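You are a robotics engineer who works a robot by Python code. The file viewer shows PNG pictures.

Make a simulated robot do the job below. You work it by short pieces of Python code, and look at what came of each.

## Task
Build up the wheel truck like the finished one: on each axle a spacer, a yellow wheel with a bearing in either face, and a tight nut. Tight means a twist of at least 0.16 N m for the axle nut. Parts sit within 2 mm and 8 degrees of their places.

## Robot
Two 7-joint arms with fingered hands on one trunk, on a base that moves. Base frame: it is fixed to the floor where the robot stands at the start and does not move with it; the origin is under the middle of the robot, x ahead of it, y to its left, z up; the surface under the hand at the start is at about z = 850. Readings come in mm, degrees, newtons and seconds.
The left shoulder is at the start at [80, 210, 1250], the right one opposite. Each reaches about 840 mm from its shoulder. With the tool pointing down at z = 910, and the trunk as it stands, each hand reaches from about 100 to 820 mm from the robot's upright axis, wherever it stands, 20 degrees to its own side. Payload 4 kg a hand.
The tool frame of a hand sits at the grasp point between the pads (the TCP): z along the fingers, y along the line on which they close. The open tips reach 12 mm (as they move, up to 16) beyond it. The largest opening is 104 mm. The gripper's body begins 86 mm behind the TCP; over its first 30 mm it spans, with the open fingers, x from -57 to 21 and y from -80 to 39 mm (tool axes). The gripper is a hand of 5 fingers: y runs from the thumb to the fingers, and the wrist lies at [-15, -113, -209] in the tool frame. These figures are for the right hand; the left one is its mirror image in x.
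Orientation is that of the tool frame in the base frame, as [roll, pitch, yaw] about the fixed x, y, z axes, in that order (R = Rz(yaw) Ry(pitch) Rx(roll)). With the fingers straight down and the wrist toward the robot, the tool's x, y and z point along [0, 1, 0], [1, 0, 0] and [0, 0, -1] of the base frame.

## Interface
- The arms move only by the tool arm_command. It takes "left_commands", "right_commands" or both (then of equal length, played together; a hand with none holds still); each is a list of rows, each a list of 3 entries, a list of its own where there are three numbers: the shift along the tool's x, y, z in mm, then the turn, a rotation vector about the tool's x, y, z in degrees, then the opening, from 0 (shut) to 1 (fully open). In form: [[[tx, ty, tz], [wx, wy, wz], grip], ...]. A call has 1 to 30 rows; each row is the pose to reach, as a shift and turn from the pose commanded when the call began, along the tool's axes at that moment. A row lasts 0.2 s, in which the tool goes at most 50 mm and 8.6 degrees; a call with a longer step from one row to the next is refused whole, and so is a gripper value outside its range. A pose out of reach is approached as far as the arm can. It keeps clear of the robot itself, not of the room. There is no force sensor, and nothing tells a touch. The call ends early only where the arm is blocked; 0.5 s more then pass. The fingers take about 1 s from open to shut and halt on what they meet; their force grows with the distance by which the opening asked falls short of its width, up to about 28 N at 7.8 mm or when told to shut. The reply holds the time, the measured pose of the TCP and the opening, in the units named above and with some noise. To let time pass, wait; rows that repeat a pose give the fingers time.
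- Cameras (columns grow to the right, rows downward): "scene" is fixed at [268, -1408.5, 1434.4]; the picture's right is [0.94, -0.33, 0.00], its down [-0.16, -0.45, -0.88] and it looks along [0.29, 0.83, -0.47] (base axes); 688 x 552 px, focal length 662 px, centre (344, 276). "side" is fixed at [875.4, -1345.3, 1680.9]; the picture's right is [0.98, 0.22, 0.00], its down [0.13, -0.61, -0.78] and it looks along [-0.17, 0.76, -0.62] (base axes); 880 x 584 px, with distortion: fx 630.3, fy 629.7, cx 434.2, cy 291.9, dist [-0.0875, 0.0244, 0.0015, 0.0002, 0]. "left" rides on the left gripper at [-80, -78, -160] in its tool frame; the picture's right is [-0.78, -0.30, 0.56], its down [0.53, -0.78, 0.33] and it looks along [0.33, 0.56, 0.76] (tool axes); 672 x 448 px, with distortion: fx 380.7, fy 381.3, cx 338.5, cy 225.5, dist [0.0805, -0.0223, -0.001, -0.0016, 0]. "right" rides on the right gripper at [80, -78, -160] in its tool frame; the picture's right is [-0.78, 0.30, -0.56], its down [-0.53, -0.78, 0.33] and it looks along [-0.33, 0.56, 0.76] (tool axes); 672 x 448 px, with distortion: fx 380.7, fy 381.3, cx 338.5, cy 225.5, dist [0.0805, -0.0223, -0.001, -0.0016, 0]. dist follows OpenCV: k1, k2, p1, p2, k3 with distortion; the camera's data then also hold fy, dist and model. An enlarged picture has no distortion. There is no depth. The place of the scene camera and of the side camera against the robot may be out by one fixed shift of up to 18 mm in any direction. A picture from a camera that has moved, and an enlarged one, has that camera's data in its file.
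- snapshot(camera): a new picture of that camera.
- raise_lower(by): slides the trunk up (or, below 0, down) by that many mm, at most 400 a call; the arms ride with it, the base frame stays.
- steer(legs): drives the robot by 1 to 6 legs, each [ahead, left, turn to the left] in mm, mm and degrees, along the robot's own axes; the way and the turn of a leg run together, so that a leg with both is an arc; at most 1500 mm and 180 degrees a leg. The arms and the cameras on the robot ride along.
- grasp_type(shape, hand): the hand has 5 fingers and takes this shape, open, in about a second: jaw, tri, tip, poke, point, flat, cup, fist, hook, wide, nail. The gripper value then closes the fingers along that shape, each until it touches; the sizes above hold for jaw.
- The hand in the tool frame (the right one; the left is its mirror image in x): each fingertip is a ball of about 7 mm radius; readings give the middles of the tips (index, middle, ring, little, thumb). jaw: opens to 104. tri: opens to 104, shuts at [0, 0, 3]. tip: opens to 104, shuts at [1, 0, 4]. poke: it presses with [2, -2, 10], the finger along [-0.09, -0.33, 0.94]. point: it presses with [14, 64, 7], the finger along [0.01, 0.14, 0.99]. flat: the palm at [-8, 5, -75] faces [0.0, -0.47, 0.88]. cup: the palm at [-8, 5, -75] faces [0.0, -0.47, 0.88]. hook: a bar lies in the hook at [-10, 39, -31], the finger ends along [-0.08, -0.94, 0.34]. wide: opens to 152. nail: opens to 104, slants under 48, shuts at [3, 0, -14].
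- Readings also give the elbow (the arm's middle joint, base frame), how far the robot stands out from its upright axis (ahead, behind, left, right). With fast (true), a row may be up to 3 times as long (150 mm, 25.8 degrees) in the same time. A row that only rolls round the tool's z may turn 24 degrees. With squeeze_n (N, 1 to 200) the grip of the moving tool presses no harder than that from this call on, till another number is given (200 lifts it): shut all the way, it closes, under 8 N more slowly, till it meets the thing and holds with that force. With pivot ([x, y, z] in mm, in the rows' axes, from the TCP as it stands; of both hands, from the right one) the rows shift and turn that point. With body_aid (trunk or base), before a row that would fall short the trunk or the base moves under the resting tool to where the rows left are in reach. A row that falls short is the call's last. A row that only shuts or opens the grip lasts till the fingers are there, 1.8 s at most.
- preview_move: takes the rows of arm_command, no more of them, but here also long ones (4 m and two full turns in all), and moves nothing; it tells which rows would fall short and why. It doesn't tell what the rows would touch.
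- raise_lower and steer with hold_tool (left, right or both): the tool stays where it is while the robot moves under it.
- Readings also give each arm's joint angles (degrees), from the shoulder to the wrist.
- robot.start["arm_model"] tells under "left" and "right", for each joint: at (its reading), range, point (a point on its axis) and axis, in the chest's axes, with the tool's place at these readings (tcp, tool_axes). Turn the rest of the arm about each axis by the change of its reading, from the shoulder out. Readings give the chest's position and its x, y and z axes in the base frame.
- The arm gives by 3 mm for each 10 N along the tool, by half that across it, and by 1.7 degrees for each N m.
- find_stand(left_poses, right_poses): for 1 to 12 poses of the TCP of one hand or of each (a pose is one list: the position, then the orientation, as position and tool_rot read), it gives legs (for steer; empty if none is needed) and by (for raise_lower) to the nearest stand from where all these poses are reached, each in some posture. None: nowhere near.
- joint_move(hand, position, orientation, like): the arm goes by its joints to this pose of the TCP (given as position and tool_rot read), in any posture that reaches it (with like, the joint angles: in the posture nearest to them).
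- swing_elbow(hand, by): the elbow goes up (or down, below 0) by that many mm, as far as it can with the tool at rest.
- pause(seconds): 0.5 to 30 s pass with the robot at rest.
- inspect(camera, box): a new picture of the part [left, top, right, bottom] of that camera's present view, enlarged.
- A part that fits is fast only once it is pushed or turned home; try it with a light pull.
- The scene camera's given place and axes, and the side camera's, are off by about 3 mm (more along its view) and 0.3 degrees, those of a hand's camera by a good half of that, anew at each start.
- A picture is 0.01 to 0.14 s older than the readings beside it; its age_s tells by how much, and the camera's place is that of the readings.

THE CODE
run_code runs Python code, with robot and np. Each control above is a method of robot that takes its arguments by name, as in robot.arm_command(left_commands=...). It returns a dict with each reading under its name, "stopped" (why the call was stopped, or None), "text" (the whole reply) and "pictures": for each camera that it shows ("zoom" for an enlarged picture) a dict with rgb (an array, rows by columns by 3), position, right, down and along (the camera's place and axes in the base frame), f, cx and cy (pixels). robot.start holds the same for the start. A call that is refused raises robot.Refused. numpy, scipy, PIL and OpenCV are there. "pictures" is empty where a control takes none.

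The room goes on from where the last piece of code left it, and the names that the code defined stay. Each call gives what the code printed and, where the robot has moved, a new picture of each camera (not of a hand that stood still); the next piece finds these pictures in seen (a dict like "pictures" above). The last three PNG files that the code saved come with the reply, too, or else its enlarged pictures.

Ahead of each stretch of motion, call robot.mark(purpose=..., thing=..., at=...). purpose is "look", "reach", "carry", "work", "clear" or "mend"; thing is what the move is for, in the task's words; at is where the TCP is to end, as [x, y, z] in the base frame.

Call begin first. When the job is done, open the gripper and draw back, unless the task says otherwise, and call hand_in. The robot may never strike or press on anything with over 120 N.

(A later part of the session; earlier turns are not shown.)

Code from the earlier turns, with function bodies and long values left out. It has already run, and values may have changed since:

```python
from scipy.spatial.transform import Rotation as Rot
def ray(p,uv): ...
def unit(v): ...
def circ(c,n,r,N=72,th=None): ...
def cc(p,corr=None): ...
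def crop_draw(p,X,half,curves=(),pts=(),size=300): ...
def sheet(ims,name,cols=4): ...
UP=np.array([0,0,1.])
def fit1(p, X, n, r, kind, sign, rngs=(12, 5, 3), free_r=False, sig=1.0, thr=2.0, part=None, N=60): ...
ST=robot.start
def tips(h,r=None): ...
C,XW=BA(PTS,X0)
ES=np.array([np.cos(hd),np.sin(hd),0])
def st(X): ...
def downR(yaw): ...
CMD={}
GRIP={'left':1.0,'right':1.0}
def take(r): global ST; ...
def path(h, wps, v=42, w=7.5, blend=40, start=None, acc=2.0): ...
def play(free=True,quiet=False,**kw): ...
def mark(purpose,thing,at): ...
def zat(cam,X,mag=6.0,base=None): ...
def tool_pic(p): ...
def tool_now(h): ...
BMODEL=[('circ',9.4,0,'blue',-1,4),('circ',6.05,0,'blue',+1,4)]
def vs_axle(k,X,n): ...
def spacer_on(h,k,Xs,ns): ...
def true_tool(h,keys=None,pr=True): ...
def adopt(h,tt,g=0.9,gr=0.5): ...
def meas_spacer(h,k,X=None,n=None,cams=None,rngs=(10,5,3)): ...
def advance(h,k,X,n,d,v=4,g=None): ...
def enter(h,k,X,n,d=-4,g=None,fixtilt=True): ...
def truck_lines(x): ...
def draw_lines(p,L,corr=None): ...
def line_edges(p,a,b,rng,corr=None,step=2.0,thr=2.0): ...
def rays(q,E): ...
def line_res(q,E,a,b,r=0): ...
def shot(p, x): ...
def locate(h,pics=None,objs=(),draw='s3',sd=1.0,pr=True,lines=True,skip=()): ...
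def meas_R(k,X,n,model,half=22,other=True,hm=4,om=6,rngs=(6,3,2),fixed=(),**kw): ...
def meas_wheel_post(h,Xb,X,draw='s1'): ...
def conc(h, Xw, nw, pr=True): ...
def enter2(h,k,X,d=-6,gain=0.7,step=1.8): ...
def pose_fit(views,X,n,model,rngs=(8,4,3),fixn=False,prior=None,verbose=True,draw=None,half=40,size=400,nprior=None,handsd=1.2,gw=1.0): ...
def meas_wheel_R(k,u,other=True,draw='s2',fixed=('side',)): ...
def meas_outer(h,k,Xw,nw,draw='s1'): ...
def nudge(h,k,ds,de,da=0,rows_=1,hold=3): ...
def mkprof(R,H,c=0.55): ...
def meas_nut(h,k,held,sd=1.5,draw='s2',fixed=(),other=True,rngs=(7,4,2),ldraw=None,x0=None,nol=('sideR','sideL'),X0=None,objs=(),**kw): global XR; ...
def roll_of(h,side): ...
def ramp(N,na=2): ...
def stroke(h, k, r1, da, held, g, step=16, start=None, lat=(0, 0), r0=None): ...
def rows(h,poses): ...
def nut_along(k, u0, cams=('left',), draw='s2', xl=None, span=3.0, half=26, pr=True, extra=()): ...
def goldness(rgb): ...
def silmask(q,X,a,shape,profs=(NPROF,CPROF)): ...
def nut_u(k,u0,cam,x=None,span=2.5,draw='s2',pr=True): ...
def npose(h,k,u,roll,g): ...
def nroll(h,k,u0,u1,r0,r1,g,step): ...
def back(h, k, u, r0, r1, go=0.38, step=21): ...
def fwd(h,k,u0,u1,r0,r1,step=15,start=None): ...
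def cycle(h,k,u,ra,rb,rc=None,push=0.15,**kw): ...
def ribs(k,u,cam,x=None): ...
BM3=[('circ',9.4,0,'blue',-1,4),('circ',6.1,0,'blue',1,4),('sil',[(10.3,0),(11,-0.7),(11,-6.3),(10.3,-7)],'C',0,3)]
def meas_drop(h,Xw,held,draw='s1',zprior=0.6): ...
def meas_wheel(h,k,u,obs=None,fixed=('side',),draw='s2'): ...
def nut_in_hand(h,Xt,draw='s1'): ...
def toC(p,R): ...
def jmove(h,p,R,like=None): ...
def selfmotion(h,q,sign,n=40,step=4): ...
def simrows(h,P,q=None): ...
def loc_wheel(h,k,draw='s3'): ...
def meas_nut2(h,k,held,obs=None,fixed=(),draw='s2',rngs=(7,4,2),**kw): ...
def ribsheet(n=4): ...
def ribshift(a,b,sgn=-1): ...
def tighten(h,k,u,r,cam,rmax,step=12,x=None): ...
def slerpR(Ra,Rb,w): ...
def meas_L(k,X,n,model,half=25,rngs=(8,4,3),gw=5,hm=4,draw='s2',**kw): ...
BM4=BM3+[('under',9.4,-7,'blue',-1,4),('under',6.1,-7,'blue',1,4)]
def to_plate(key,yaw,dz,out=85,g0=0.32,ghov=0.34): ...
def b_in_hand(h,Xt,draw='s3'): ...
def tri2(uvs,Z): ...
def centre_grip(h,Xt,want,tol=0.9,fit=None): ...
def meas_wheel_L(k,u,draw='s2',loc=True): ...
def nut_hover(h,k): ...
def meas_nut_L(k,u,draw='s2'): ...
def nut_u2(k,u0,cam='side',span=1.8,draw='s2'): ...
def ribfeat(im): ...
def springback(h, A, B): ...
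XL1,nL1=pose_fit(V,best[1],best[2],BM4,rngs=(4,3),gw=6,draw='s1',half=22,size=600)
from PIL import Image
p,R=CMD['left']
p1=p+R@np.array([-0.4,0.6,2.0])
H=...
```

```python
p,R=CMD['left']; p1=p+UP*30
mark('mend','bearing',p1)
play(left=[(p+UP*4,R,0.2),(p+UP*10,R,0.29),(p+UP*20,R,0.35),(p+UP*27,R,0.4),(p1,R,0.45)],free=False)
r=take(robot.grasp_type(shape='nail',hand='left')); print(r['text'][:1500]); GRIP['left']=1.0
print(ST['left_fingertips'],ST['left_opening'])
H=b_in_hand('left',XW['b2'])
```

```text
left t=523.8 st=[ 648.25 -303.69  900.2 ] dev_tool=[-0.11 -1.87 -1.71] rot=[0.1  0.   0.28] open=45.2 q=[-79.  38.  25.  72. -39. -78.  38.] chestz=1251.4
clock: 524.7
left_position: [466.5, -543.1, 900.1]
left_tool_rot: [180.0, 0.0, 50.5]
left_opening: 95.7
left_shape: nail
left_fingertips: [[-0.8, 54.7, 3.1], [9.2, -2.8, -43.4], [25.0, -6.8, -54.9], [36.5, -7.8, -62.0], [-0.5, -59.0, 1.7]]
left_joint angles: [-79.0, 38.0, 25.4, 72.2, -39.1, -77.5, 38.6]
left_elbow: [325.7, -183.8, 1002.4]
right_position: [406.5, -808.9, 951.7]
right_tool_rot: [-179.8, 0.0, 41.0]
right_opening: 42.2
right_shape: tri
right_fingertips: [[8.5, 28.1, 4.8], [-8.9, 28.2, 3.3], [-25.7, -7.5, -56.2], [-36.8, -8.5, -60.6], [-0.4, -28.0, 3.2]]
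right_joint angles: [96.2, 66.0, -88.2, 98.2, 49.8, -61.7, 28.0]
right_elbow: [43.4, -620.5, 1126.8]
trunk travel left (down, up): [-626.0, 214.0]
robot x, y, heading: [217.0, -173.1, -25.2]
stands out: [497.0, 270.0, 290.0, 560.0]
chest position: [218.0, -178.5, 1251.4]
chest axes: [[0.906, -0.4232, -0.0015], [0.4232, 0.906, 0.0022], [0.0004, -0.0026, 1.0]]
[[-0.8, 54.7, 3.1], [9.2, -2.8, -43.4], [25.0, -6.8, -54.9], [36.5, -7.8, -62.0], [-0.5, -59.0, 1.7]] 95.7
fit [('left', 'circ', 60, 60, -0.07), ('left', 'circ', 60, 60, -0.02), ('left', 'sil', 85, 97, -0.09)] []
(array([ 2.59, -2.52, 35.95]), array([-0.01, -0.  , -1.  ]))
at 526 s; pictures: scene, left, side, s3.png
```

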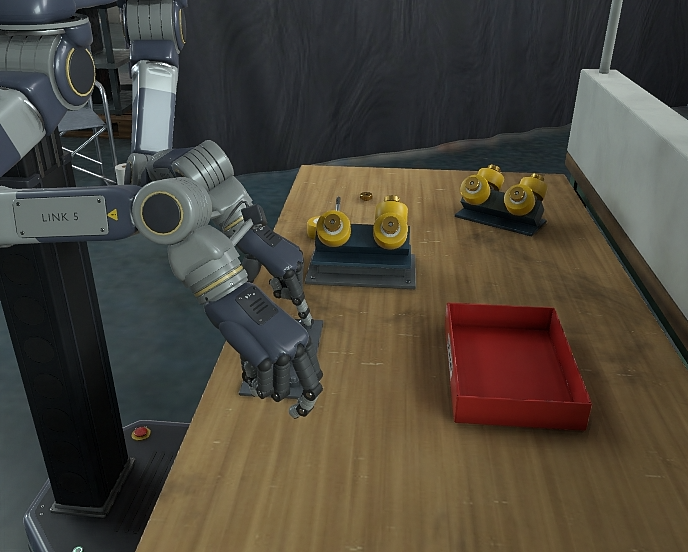

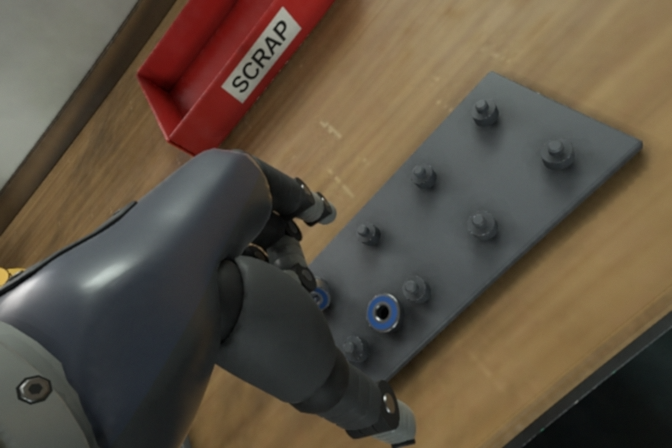

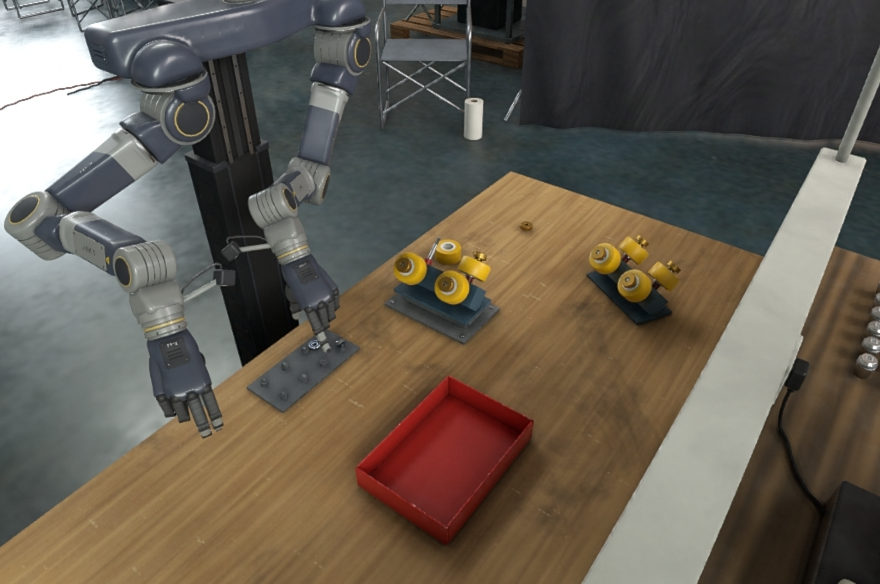

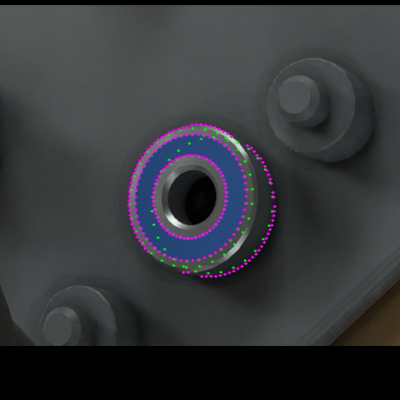

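```python
p,R=CMD['left']; a,b=tool_now('left'); Xb2=a+b@H[0]; XW['b2']=Xb2.copy(); XW['b2'][2]=862.6
p1=p+R@np.array([2.59+1.5,-2.52,20.0])
mark('reach','bearing',p1)
P=[(p+R@np.array([1.5,-1,2]),R,0.7),(p+R@np.array([3,-2,5]),R,0.5),(p+R@np.array([4,-2.5,9]),R,0.35),(p+R@np.array([4.09,-2.52,14]),R,0.32),(p+R@np.array([4.09,-2.52,18]),R,0.32),(p1,R,0.32),(p1,R,0.32)]
play(left=P,free=False)
print(ST['left_fingertips'],ST['left_opening'])
H=b_in_hand('left',XW['b2'])
z=zat('left',XW['b2']+UP*8,3); Image.fromarray(z['rgb']).save('s1.png')
z=zat('side',XW['b2']+UP*8,6); Image.fromarray(z['rgb']).save('s2.png')
```

```text
left t=529.7 st=[ 645.67 -299.92  877.8 ] dev_tool=[-1.22 -2.81  0.69] rot=[-0.   -0.    0.28] open=34.0 q=[-79.  36.  26.  72. -38. -75.  40.] chestz=1251.4
[[-1.5, 23.4, -13.8], [9.5, -2.9, -47.0], [24.6, -6.9, -56.2], [36.5, -7.8, -62.0], [-2.1, -24.9, -14.3]] 34.0
fit [('left', 'circ', 60, 60, -0.08), ('left', 'circ', 60, 60, -0.02), ('left', 'sil', 91, 97, -0.08)] []
(array([-1.9 , -0.04, 14.62]), array([-0., -0., -1.]))
at 530 s; pictures: scene, left, side, s3.png, s1.png, s2.png
```

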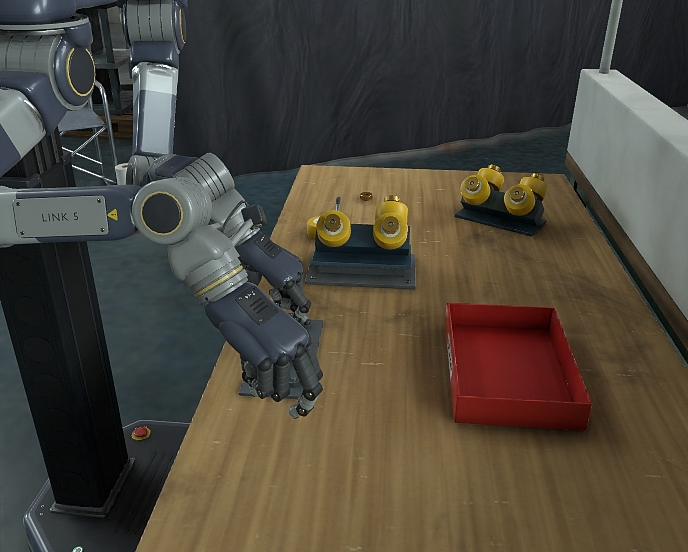

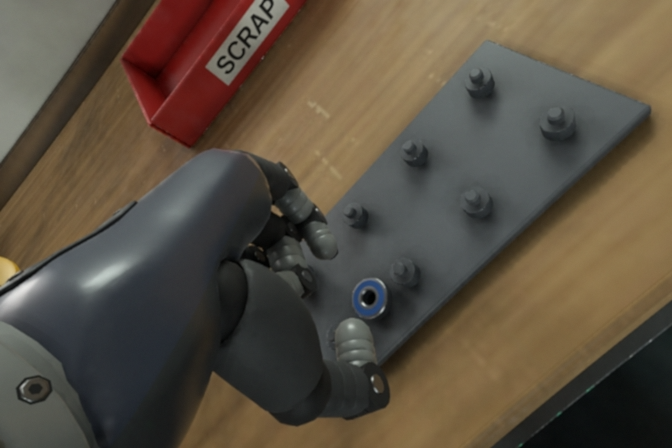

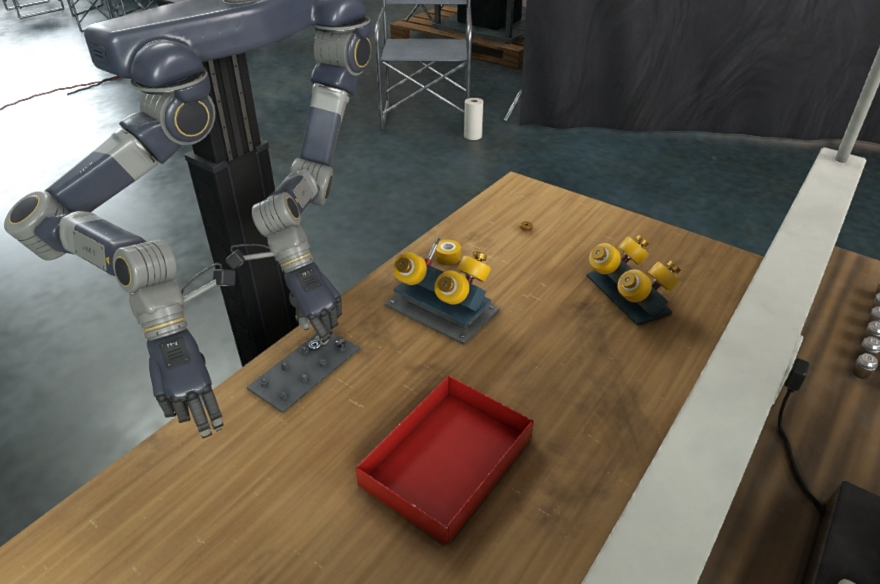

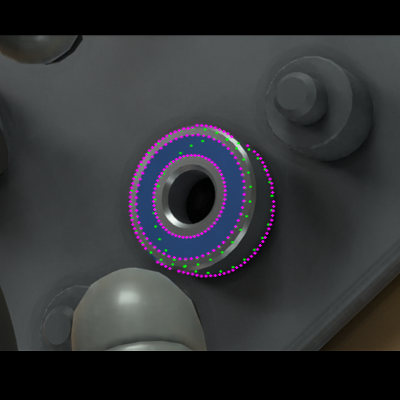

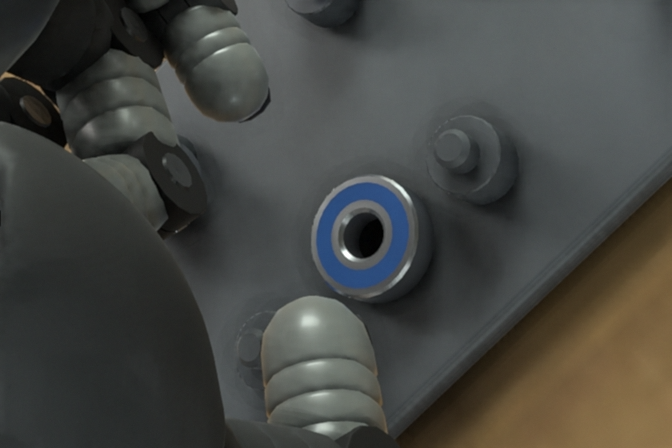

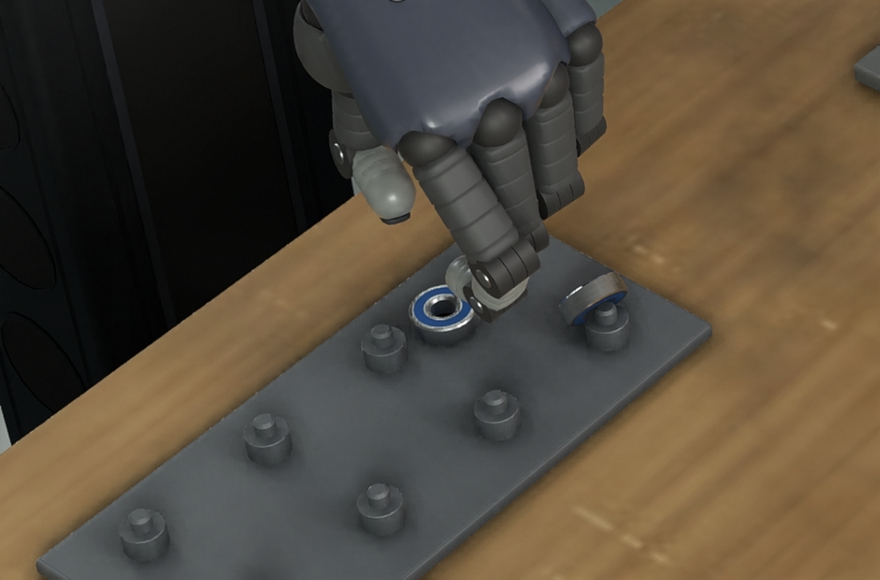

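```python
zl=zat('left',XW['b2']+UP*8,3); zs=zat('side',XW['b2']+UP*8,6)
a,b=tool_pic(zl)
ql=cc(zl); qs=cc(zs)
def t2(u1,u2):
    o1,d1=ray(ql,u1); o2,d2=ray(qs,u2); A=np.c_[d1,-d2]; t=np.linalg.lstsq(A,o2-o1,rcond=None)[0]; X=(o1+d1*t[0]+o2+d2*t[1])/2
    return X,np.linalg.norm(o1+d1*t[0]-o2-d2*t[1])
for nm,u1,u2 in [('idx DIP pin',(135,35),(478,305)),('mid DIP',(175,168),(522,240)),('thumb nail',(318,298),(398,218))]:
    X,e=t2(u1,u2); print(nm,st(X),b.T@(X-a),e)
zc=zat('scene',XW['b2']+UP*18,6); Image.fromarray(zc['rgb']).save('s1.png')
```

```text
idx DIP pin [ 682.19 -308.05  897.4 ] [  0.24  35.99 -19.83] 16.471817017074358
mid DIP [ 668.15 -285.98  889.5 ] [ 17.86  16.65 -11.94] 5.618000483838009
thumb nail [ 629.1  -298.56  890.69] [ -4.54 -17.73 -13.09] 1.6506185573534518
at 530 s; pictures: s1.png
```

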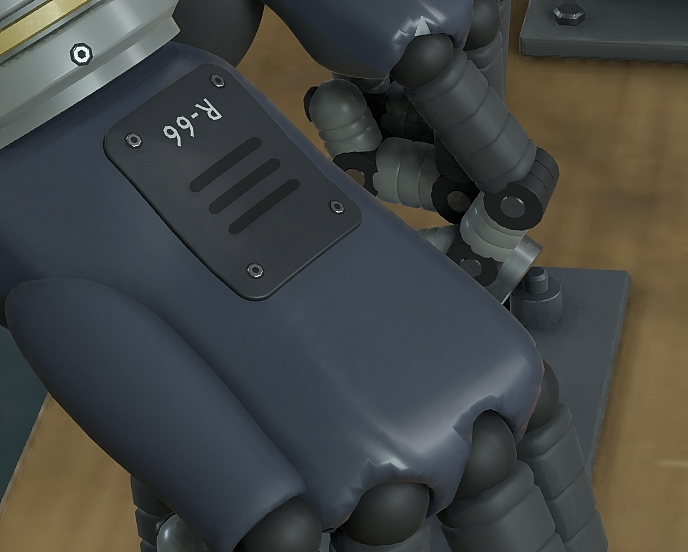

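```python
qc=cc(zc)
def t3(u1,u2):
    o1,d1=ray(qc,np.array(u1,float)); o2,d2=ray(qs,np.array(u2,float)); A=np.c_[d1,-d2]; t=np.linalg.lstsq(A,o2-o1,rcond=None)[0]; X=(o1+d1*t[0]+o2+d2*t[1])/2
    return X,np.linalg.norm(o1+d1*t[0]-o2-d2*t[1])
for nm,u1,u2 in [('idx DIP pin',(477,268),(478,305)),('idx PIP pin',(512,207),(485,277)),('mid PIP',(457,203),(520,238))]:
    X,e=t3(u1,u2); print(nm,st(X),b.T@(X-a),e)
print(st(a), st(XW['b2']))
T=tips('left'); print([st(t) for t in T])
ims=[]
for q_,z_ in ((qc,zc),(qs,zs)):
    s=q_['f']/np.linalg.norm(XW['b2']-q_['position'])
    ims.append(crop_draw(z_,XW['b2']+UP*25+ES*10,55*s,[circ(T[0],unit(q_['along']),7,30),circ(T[4],unit(q_['along']),7,30),circ(T[1],unit(q_['along']),7,30)],[],650))
sheet(ims,'s1',2)
```

```text
idx DIP pin [ 684.29 -317.88  896.73] [ -8.69  40.6  -19.16] 0.9944431113204093
idx PIP pin [ 694.34 -321.77  917.34] [ -9.82  51.3  -39.77] 0.3725473283127919
mid PIP [ 674.88 -289.5   898.57] [ 16.21  24.06 -21.01] 1.3571023980087893
[ 647.39 -298.84  877.59] [ 647.27 -300.62  862.6 ]
[array([ 667.85, -307.53,  891.6 ]), array([ 645.38, -289.99,  924.8 ]), array([ 645.5 , -274.37,  934.  ]), array([ 647.77, -262.65,  939.8 ]), array([ 621.1 , -295.38,  892.1 ])]
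at 530 s; pictures: s1.png
```

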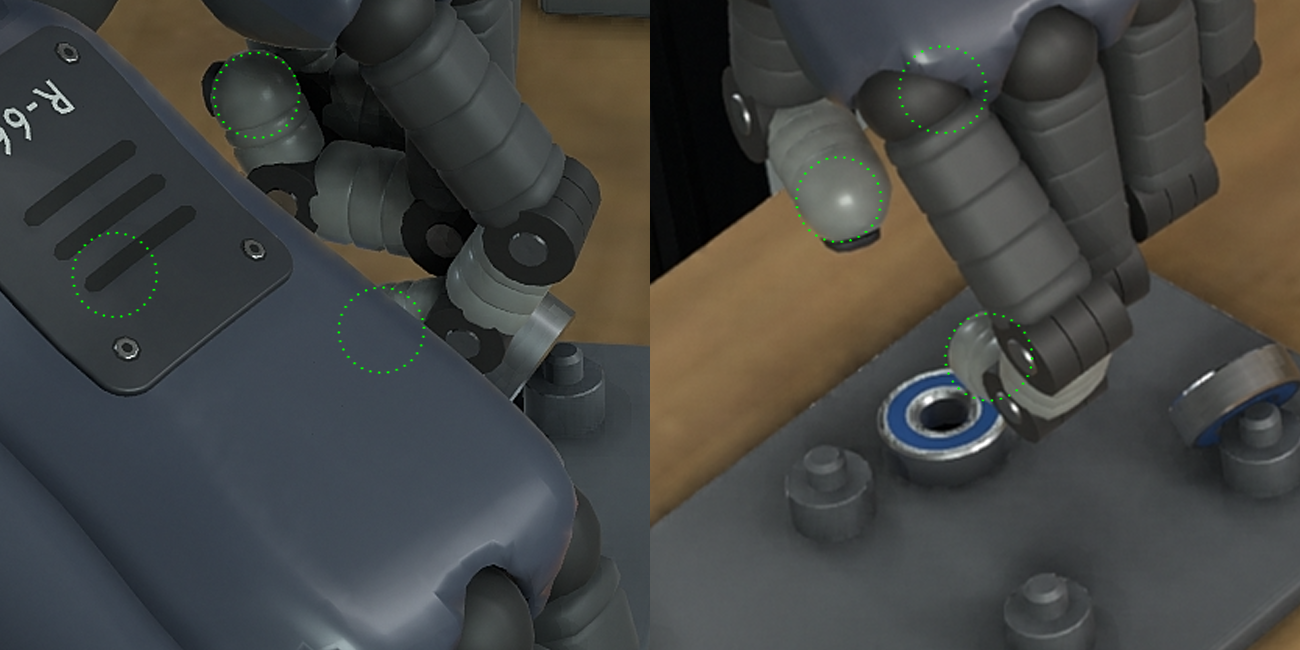

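```python
posts={'b0':XW['b0'],'b1':XW['b1'],'b3':XW['b3'],'b2p':XW['b0']+(XW['b3']-XW['b1'])}
print({k:st(v) for k,v in posts.items()})
def cylpts(c,ax,r,h,N=16,M=3):
    return np.concatenate([circ(c+ax*u,ax,r,N) for u in np.linspace(-h,h,M)])
def seg(a,b,r):
    a=np.array(a,float);b=np.array(b,float); return cylpts((a+b)/2,unit(b-a),r,np.linalg.norm(b-a)/2,16,6)
ex=np.array([1.,0,0])
HP=np.concatenate([seg((-1.5,16.5,-13.8),(-1.5,40.6,-19.2),7),cylpts(np.array([-1.5,40.6,-19.2]),ex,7.5,7.5),cylpts(np.array([14,27,-26.]),ex,7.5,7.5),seg((14,27,-26),(12,2,-30),7),seg((-2,-18,-13),(-2,-47,-23),7.5),cylpts(np.array([-2,-47,-23.]),ex,8.5,8.5)])
def dcyl(P,c,n,r,h):
    v=P-c; a=v@n; l=np.linalg.norm(v-np.outer(a,n),axis=1); d1=l-r; d2=np.abs(a)-h
    return np.minimum(np.maximum(d1,d2),0)+np.hypot(np.maximum(d1,0),np.maximum(d2,0))
for yaw in list(range(4,-62,-4)):
    R_=downR(yaw); p_=XW['b2']-R_@np.array([-1.8,-0.7,-13.3]); W=p_+HP@R_.T; o={}
    for k,c in posts.items():
        o[k]=round(min(dcyl(W,np.r_[c[:2],859.6],UP,7,4).min(),dcyl(W,np.r_[c[:2],866],UP,3.6,3).min()),1)
    o['lean']=round(dcyl(W,XL1-nL1*3.5,nL1,11,3.5).min(),1); print(yaw,o)
zl=zat('left',XW['b2']+ES*20,2.2); q=cc(zl)
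im=crop_draw(zl,XW['b2']+ES*20,60*q['f']/np.linalg.norm(XW['b2']-q['position']),[circ(np.r_[c[:2],863.6],UP,7,30) for c in posts.values()]+[circ(XW['b2'],UP,11,30)],[],700); sheet([im],'s1',1)
```

```text
{'b0': array([ 643.12, -274.29,  870.66]), 'b1': array([ 693.12, -274.23,  870.66]), 'b3': array([ 693.18, -324.25,  870.66]), 'b2p': array([ 643.18, -324.32,  870.66])}
4 {'b0': np.float64(7.5), 'b1': np.float64(8.4), 'b3': np.float64(12.6), 'b2p': np.float64(12.5), 'lean': np.float64(2.0)}
0 {'b0': np.float64(8.0), 'b1': np.float64(8.7), 'b3': np.float64(9.5), 'b2p': np.float64(13.7), 'lean': np.float64(1.8)}
-4 {'b0': np.float64(8.8), 'b1': np.float64(8.3), 'b3': np.float64(6.2), 'b2p': np.float64(14.9), 'lean': np.float64(0.0)}
-8 {'b0': np.float64(9.6), 'b1': np.float64(8.6), 'b3': np.float64(3.1), 'b2p': np.float64(16.1), 'lean': np.float64(-0.3)}
-12 {'b0': np.float64(10.6), 'b1': np.float64(9.2), 'b3': np.float64(0.1), 'b2p': np.float64(16.8), 'lean': np.float64(1.8)}
-16 {'b0': np.float64(10.9), 'b1': np.float64(10.2), 'b3': np.float64(-0.4), 'b2p': np.float64(15.6), 'lean': np.float64(3.7)}
-20 {'b0': np.float64(9.6), 'b1': np.float64(11.6), 'b3': np.float64(-0.5), 'b2p': np.float64(14.3), 'lean': np.float64(5.4)}
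-24 {'b0': np.float64(8.3), 'b1': np.float64(13.3), 'b3': np.float64(-0.4), 'b2p': np.float64(13.1), 'lean': np.float64(7.3)}
-28 {'b0': np.float64(7.1), 'b1': np.float64(15.1), 'b3': np.float64(-0.5), 'b2p': np.float64(11.8), 'lean': np.float64(9.0)}
-32 {'b0': np.float64(5.8), 'b1': np.float64(17.1), 'b3': np.float64(-0.4), 'b2p': np.float64(10.5), 'lean': np.float64(10.9)}
-36 {'b0': np.float64(4.7), 'b1': np.float64(18.8), 'b3': np.float64(-0.8), 'b2p': np.float64(9.3), 'lean': np.float64(12.7)}
-40 {'b0': np.float64(3.6), 'b1': np.float64(20.7), 'b3': np.float64(-0.4), 'b2p': np.float64(8.0), 'lean': np.float64(14.6)}
-44 {'b0': np.float64(2.1), 'b1': np.float64(22.5), 'b3': np.float64(0.6), 'b2p': np.float64(6.7), 'lean': np.float64(16.7)}
-48 {'b0': np.float64(0.8), 'b1': np.float64(24.5), 'b3': np.float64(3.6), 'b2p': np.float64(5.4), 'lean': np.float64(17.6)}
-52 {'b0': np.float64(-0.7), 'b1': np.float64(26.5), 'b3': np.float64(6.8), 'b2p': np.float64(4.2), 'lean': np.float64(18.5)}
-56 {'b0': np.float64(-2.0), 'b1': np.float64(28.1), 'b3': np.float64(7.9), 'b2p': np.float64(2.9), 'lean': np.float64(19.1)}
-60 {'b0': np.float64(-2.5), 'b1': np.float64(28.7), 'b3': np.float64(7.2), 'b2p': np.float64(1.8), 'lean': np.float64(19.6)}
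at 530 s; pictures: s1.png
```

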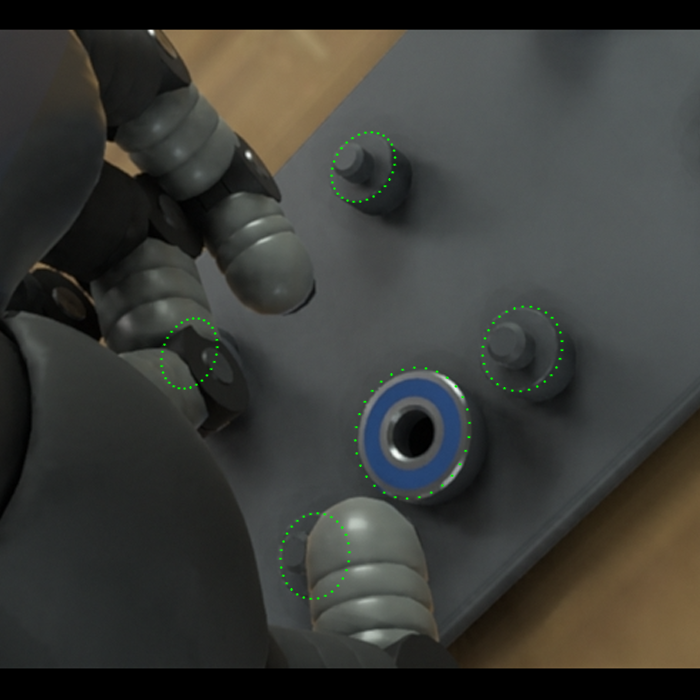

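```python
p,R=CMD['left']; Xrel=p+R@H[0]     # bearing top in the commanded frame
Rn=downR(-10); Rn=Rn@Rot.from_rotvec(np.radians([0,3,0])).as_matrix(); print('x side z',Rn[2,0])
p1=Xrel-Rn@np.array([-2.2,-0.7,-10.0]); pm=p1+UP*13
mark('reach','bearing',p1)
play(left=path('left',[(pm,Rn,0.29),(p1,Rn,0.29)],v=5,w=2.5,blend=3,acc=1)+[(p1,Rn,0.29)],free=False)
print(ST['left_fingertips'],ST['left_opening'])
H=b_in_hand('left',XW['b2'])
zs=zat('side',XW['b2']+UP*8+ES*15,6); Image.fromarray(zs['rgb']).save('s2.png')
```

```text
x side z 0.052335956242943835
left t=531.2 st=[ 648.94 -297.68  854.5 ] dev_tool=[ 1.01 -0.57 -0.46] rot=[-0.1   0.1  -0.02] open=29.6 q=[-80.  37.  26.  65. -45. -75.  48.] chestz=1251.0
[[-2.3, 21.8, -14.9], [9.5, -4.2, -46.3], [24.9, -6.9, -55.1], [36.6, -8.0, -60.9], [-2.2, -22.7, -15.2]] 29.6
fit [('left', 'circ', 60, 60, -0.1), ('left', 'circ', 60, 60, -0.02), ('left', 'sil', 86, 98, -0.06)] []
(array([-3.92, -1.06, -9.63]), array([ 0.05, -0.01, -1.  ]))
at 531 s; pictures: scene, left, side, s3.png, s2.png
```

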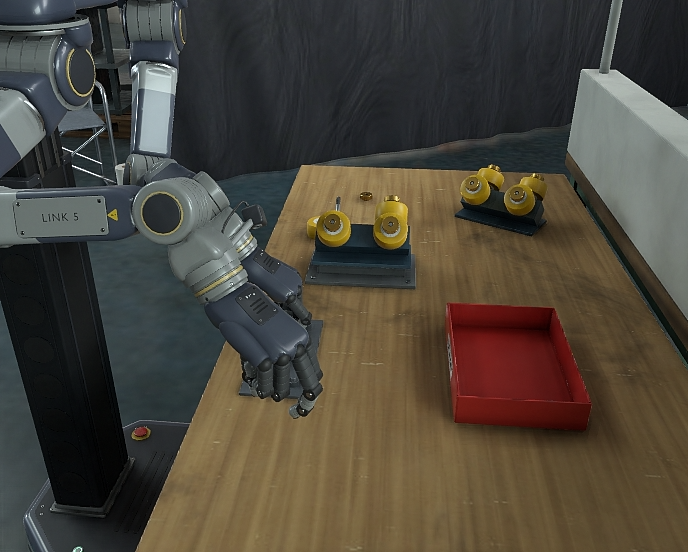

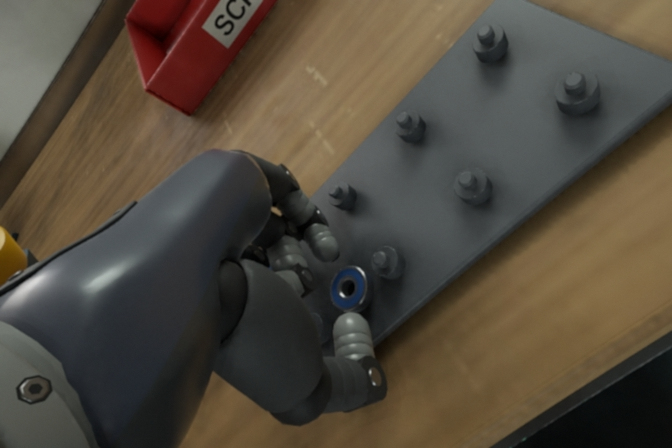

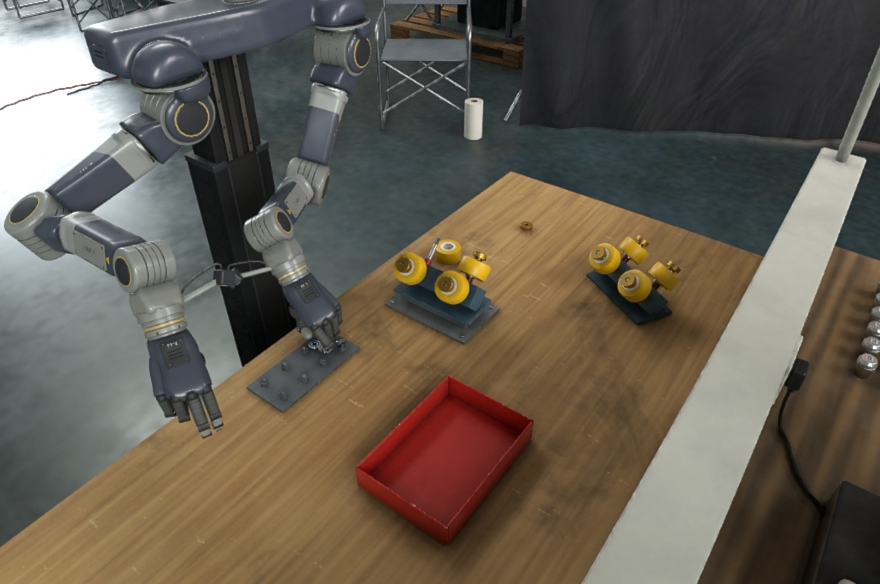

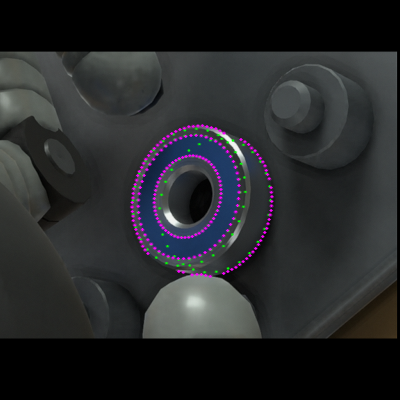

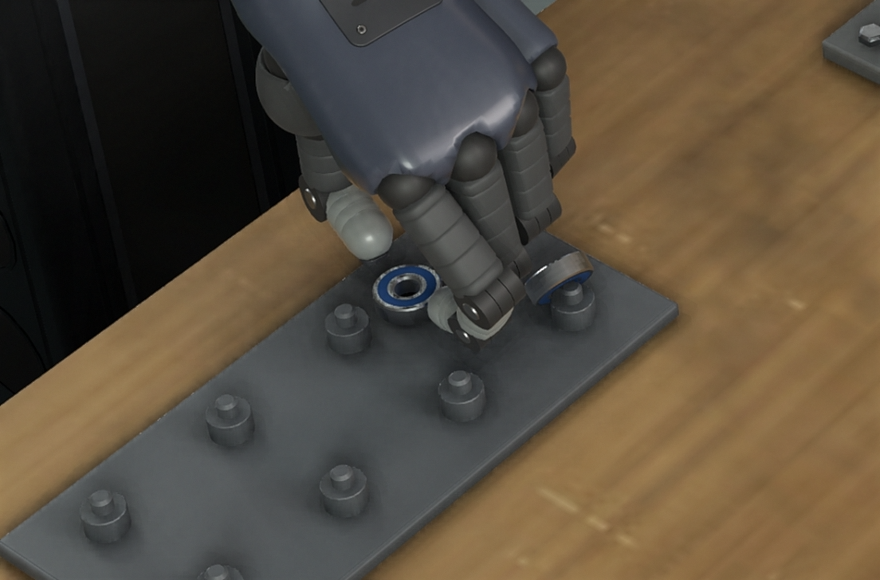

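```python
p,R=CMD['left']; p1=p+R@np.array([-1.5,-0.5,0])-UP*4.6
mark('reach','bearing',p1)
play(left=[((p+p1)/2,R,0.29)]+[(p1,R,0.29)]*3,free=False)
print(ST['left_fingertips'],ST['left_opening'])
H=b_in_hand('left',XW['b2'])
zs=zat('side',XW['b2']+UP*8+ES*15,6); Image.fromarray(zs['rgb']).save('s2.png')
```

```text
left t=532.1 st=[ 646.48 -298.79  850.6 ] dev_tool=[ 1.03 -2.3  -1.24] rot=[-0.1   0.1  -0.02] open=29.6 q=[-80.  37.  26.  64. -45. -74.  48.] chestz=1251.1
[[-2.3, 21.8, -14.9], [9.5, -4.2, -46.3], [24.9, -6.9, -55.1], [36.6, -8.0, -60.9], [-2.2, -22.7, -15.2]] 29.6
fit [('left', 'circ', 60, 60, -0.1), ('left', 'circ', 48, 48, -0.03), ('left', 'sil', 92, 98, -0.05)] []
(array([ -2.25,  -1.  , -13.97]), array([ 0.04, -0.01, -1.  ]))
at 532 s; pictures: scene, left, side, s3.png, s2.png
```

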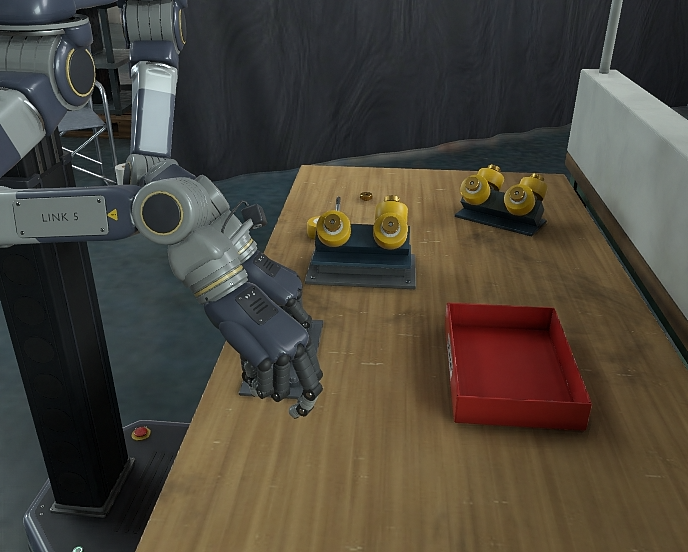

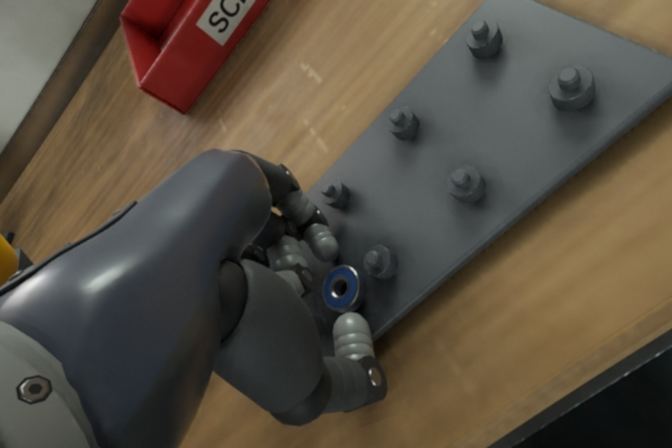

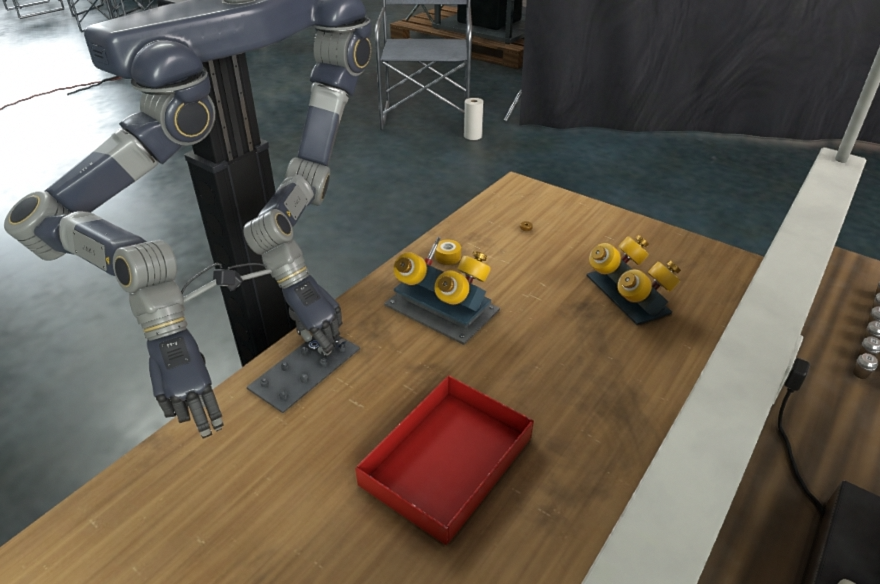

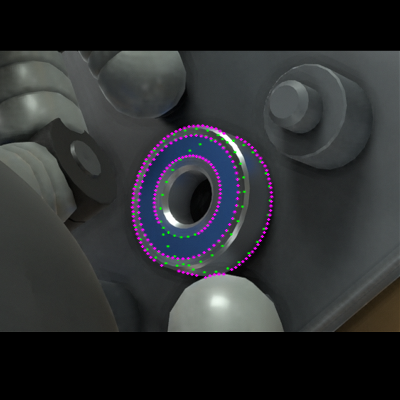

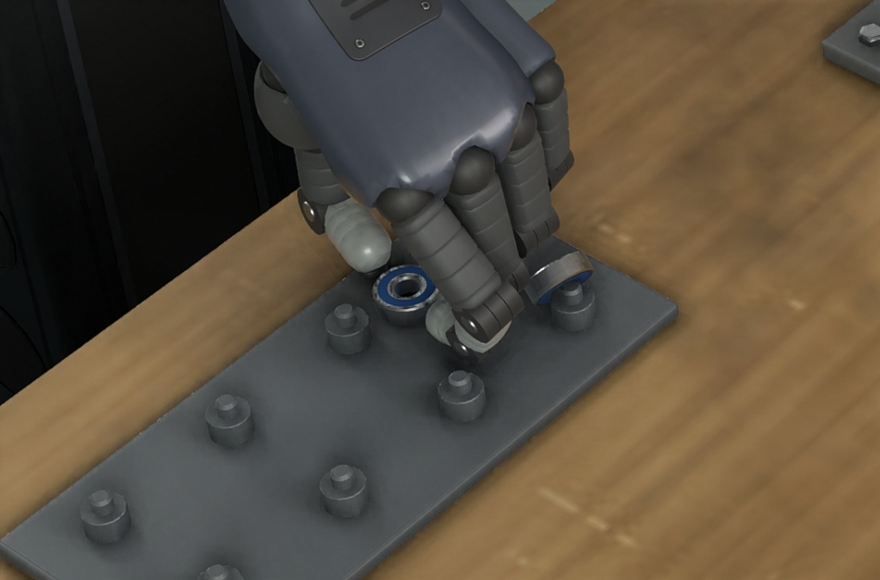

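```python
p,R=CMD['left']; p1=p-UP*1.2
mark('reach','bearing',p1)
play(left=[(p1,R,0.29)]*2+[(p1,R,0.0)],free=False,squeeze_n=5)
print(ST['left_fingertips'],ST['left_opening'])
H=b_in_hand('left',XW['b2'])
zs=zat('side',XW['b2']+UP*8+ES*15,6); Image.fromarray(zs['rgb']).save('s2.png')
```

```text
left t=533.9 st=[ 647.28 -300.07  850.1 ] dev_tool=[-0.06 -1.29 -2.  ] rot=[-0.1   0.1  -0.02] open=16.5 q=[-80.  38.  26.  63. -45. -74.  48.] chestz=1251.1
[[-2.6, 14.8, -13.6], [8.0, -3.1, -51.3], [25.4, -7.0, -59.4], [35.4, -7.4, -65.7], [-2.6, -17.6, -14.4]] 16.5
fit [('left', 'circ', 45, 47, -0.09), ('left', 'circ', 42, 42, -0.03), ('left', 'sil', 56, 78, -0.06)] []
(array([ -0.9 ,  -1.11, -14.  ]), array([ 0.04,  0.  , -1.  ]))
at 534 s; pictures: scene, left, side, s3.png, s2.png
```

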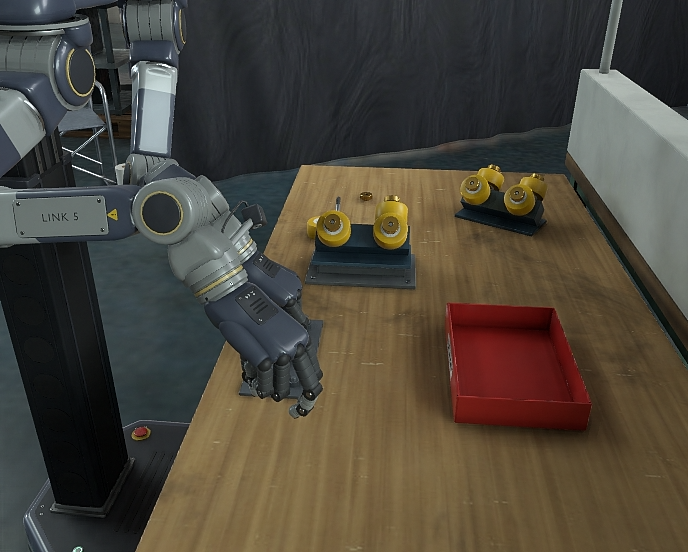

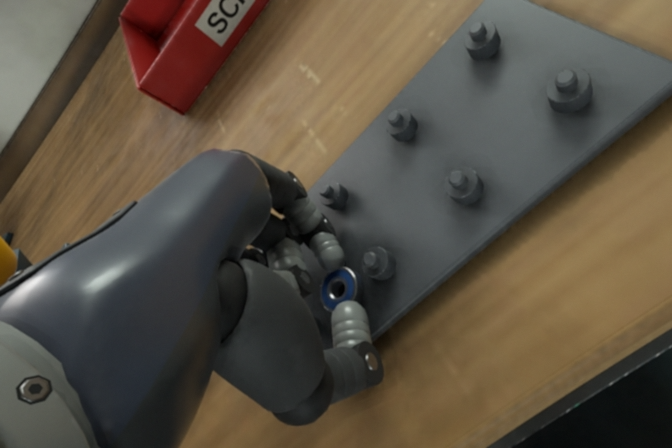

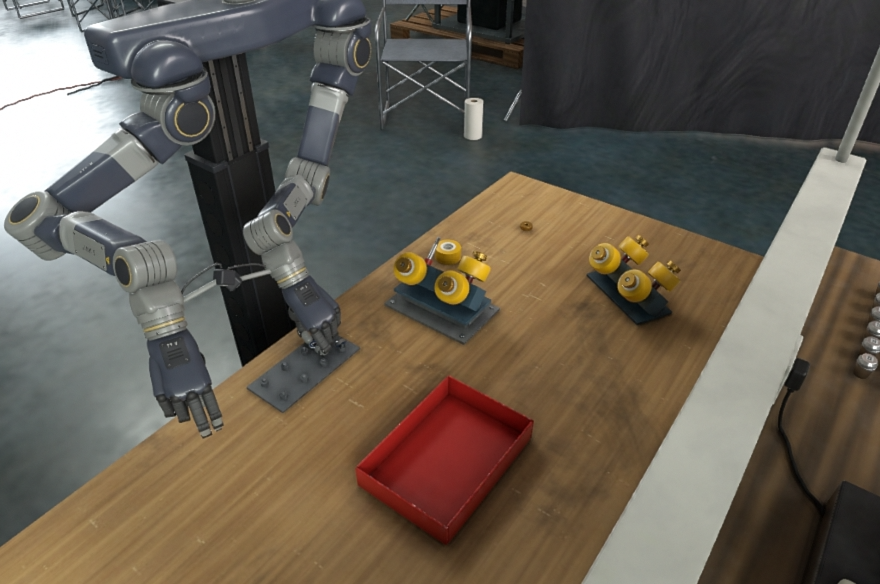

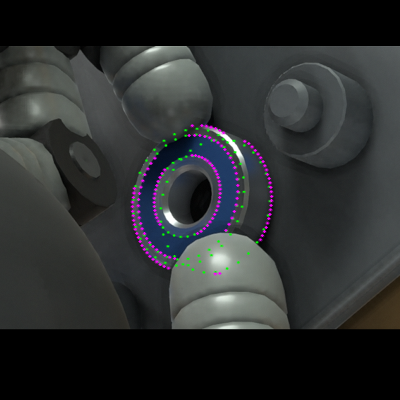

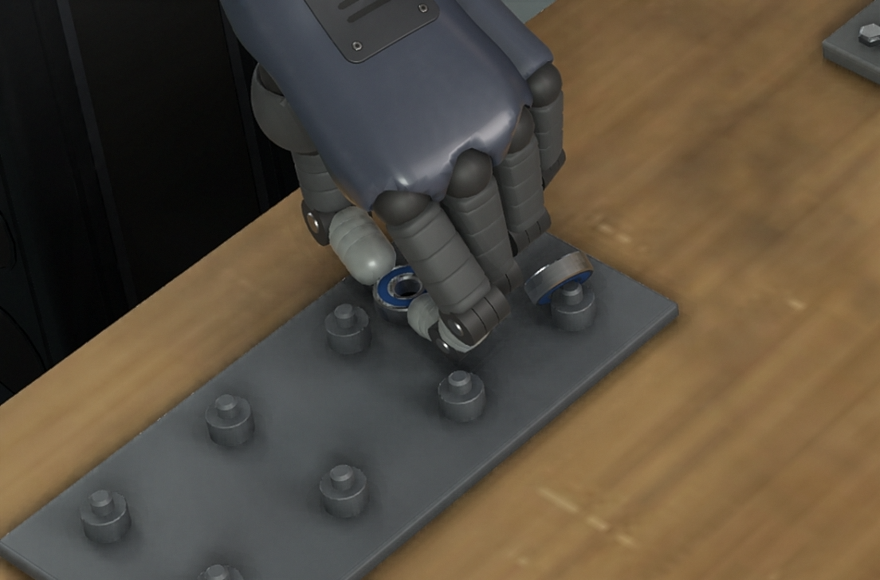

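```python
p,R=CMD['left']; 
mark('carry','bearing',p+UP*18)
play(left=[(p+UP*d,R,0.0) for d in (2,5,10,15,18)],free=False)
print(ST['left_fingertips'],ST['left_opening'])
a,b=tool_now('left'); H=b_in_hand('left',a+b@H[0])
zs=zat('side',XW['b2']+UP*15+ES*15,6); Image.fromarray(zs['rgb']).save('s2.png')
```

```text
left t=535.2 st=[ 649.59 -298.38  866.7 ] dev_tool=[ 1.93  0.69 -0.48] rot=[-0.1   0.1  -0.02] open=15.9 q=[-80.  38.  26.  66. -45. -76.  47.] chestz=1251.0
[[-2.6, 14.8, -13.6], [8.9, -2.2, -57.2], [24.5, -5.3, -64.0], [37.1, -7.1, -68.9], [-2.6, -17.6, -14.4]] 15.9
fit [('left', 'circ', 32, 43, -0.07), ('left', 'circ', 39, 54, -0.05), ('left', 'sil', 43, 69, -0.09)] []
(array([ -0.98,  -1.43, -13.41]), array([ 0.05,  0.06, -1.  ]))
at 535 s; pictures: scene, left, side, s3.png, s2.png
```

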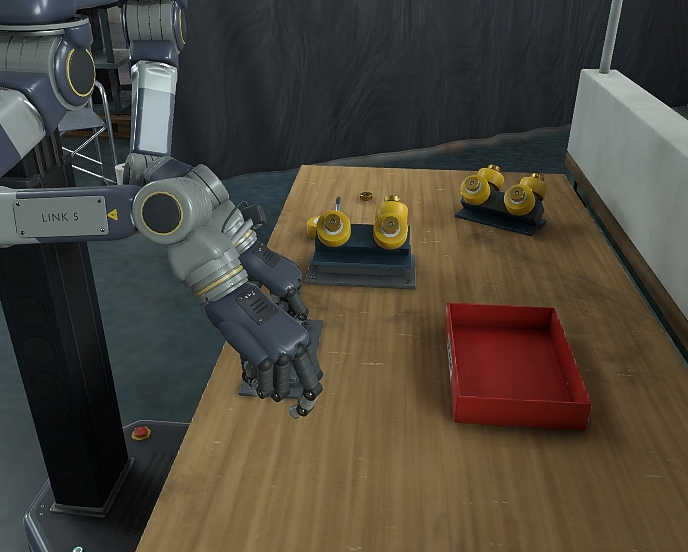

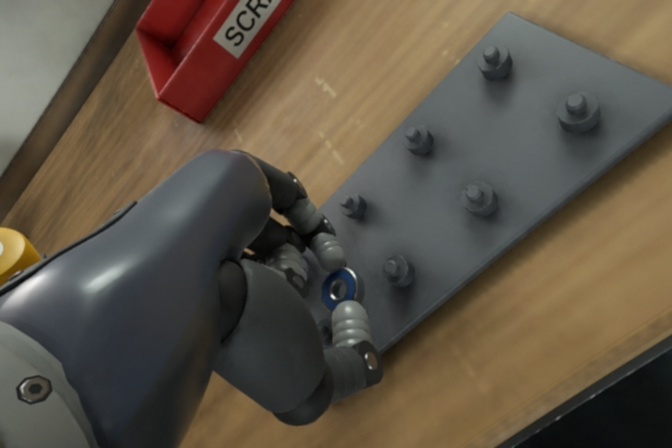

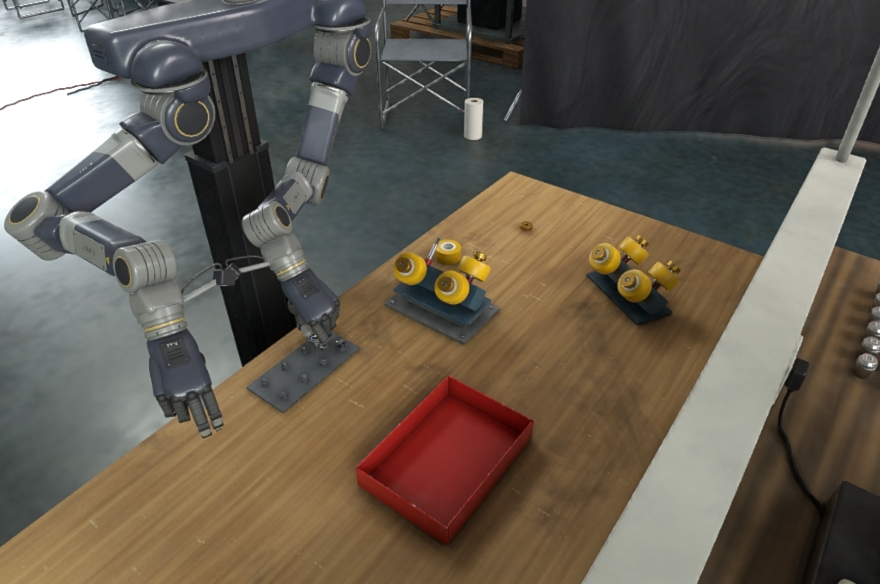

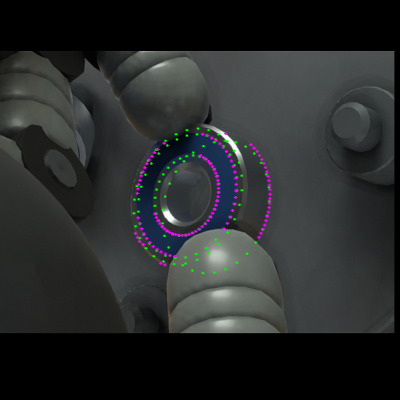

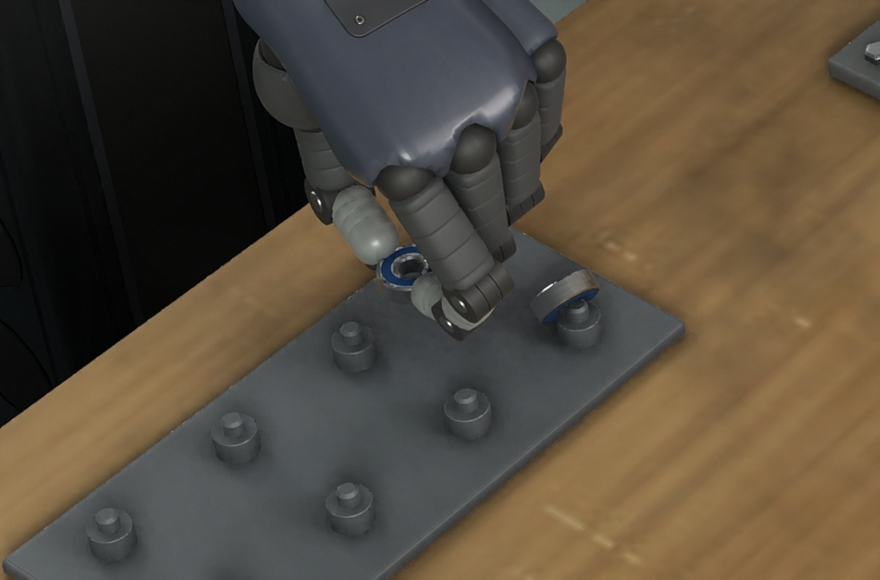

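```python
a,b=tool_now('left'); H2=b_in_hand('left',a+b@H[0])
Xp=np.r_[posts['b2p'][:2],863.66]
z0=zat('left',Xp,6); a,b=tool_pic(z0); z=shot(z0,np.zeros(6))
Xh=a+b@H2[0]; print('bearing top',st(Xh),'n',st(b@H2[1]))
F=fit1(z,Xp,UP,7.0,'C',0,(25,10,4),True); print({k:v for k,v in F.items() if k in('r','n','rms')},st(F['X']))
q=cc(z); s=q['f']/np.linalg.norm(Xp-q['position'])
sheet([crop_draw(z,Xp,22*s,[circ(F['X'],UP,F['r'],40),circ(F['X']+UP*5,UP,3.0,30),circ(F['X']-UP*8,UP,7,40)],[],700)],'s1',1)
```

```text
fit [('left', 'circ', 31, 42, -0.07), ('left', 'circ', 38, 53, -0.05), ('left', 'sil', 46, 73, -0.09)] []
(array([ -0.93,  -1.39, -13.29]), array([ 0.06,  0.06, -1.  ]))
bearing top [ 646.09 -300.99  879.35] n [ 0.07 -0.01  1.  ]
{'r': np.float64(6.913075391535325), 'rms': np.float64(0.620110390642494), 'n': 44} [ 642.97 -324.96  863.35]
at 535 s; pictures: s3.png, s1.png
```

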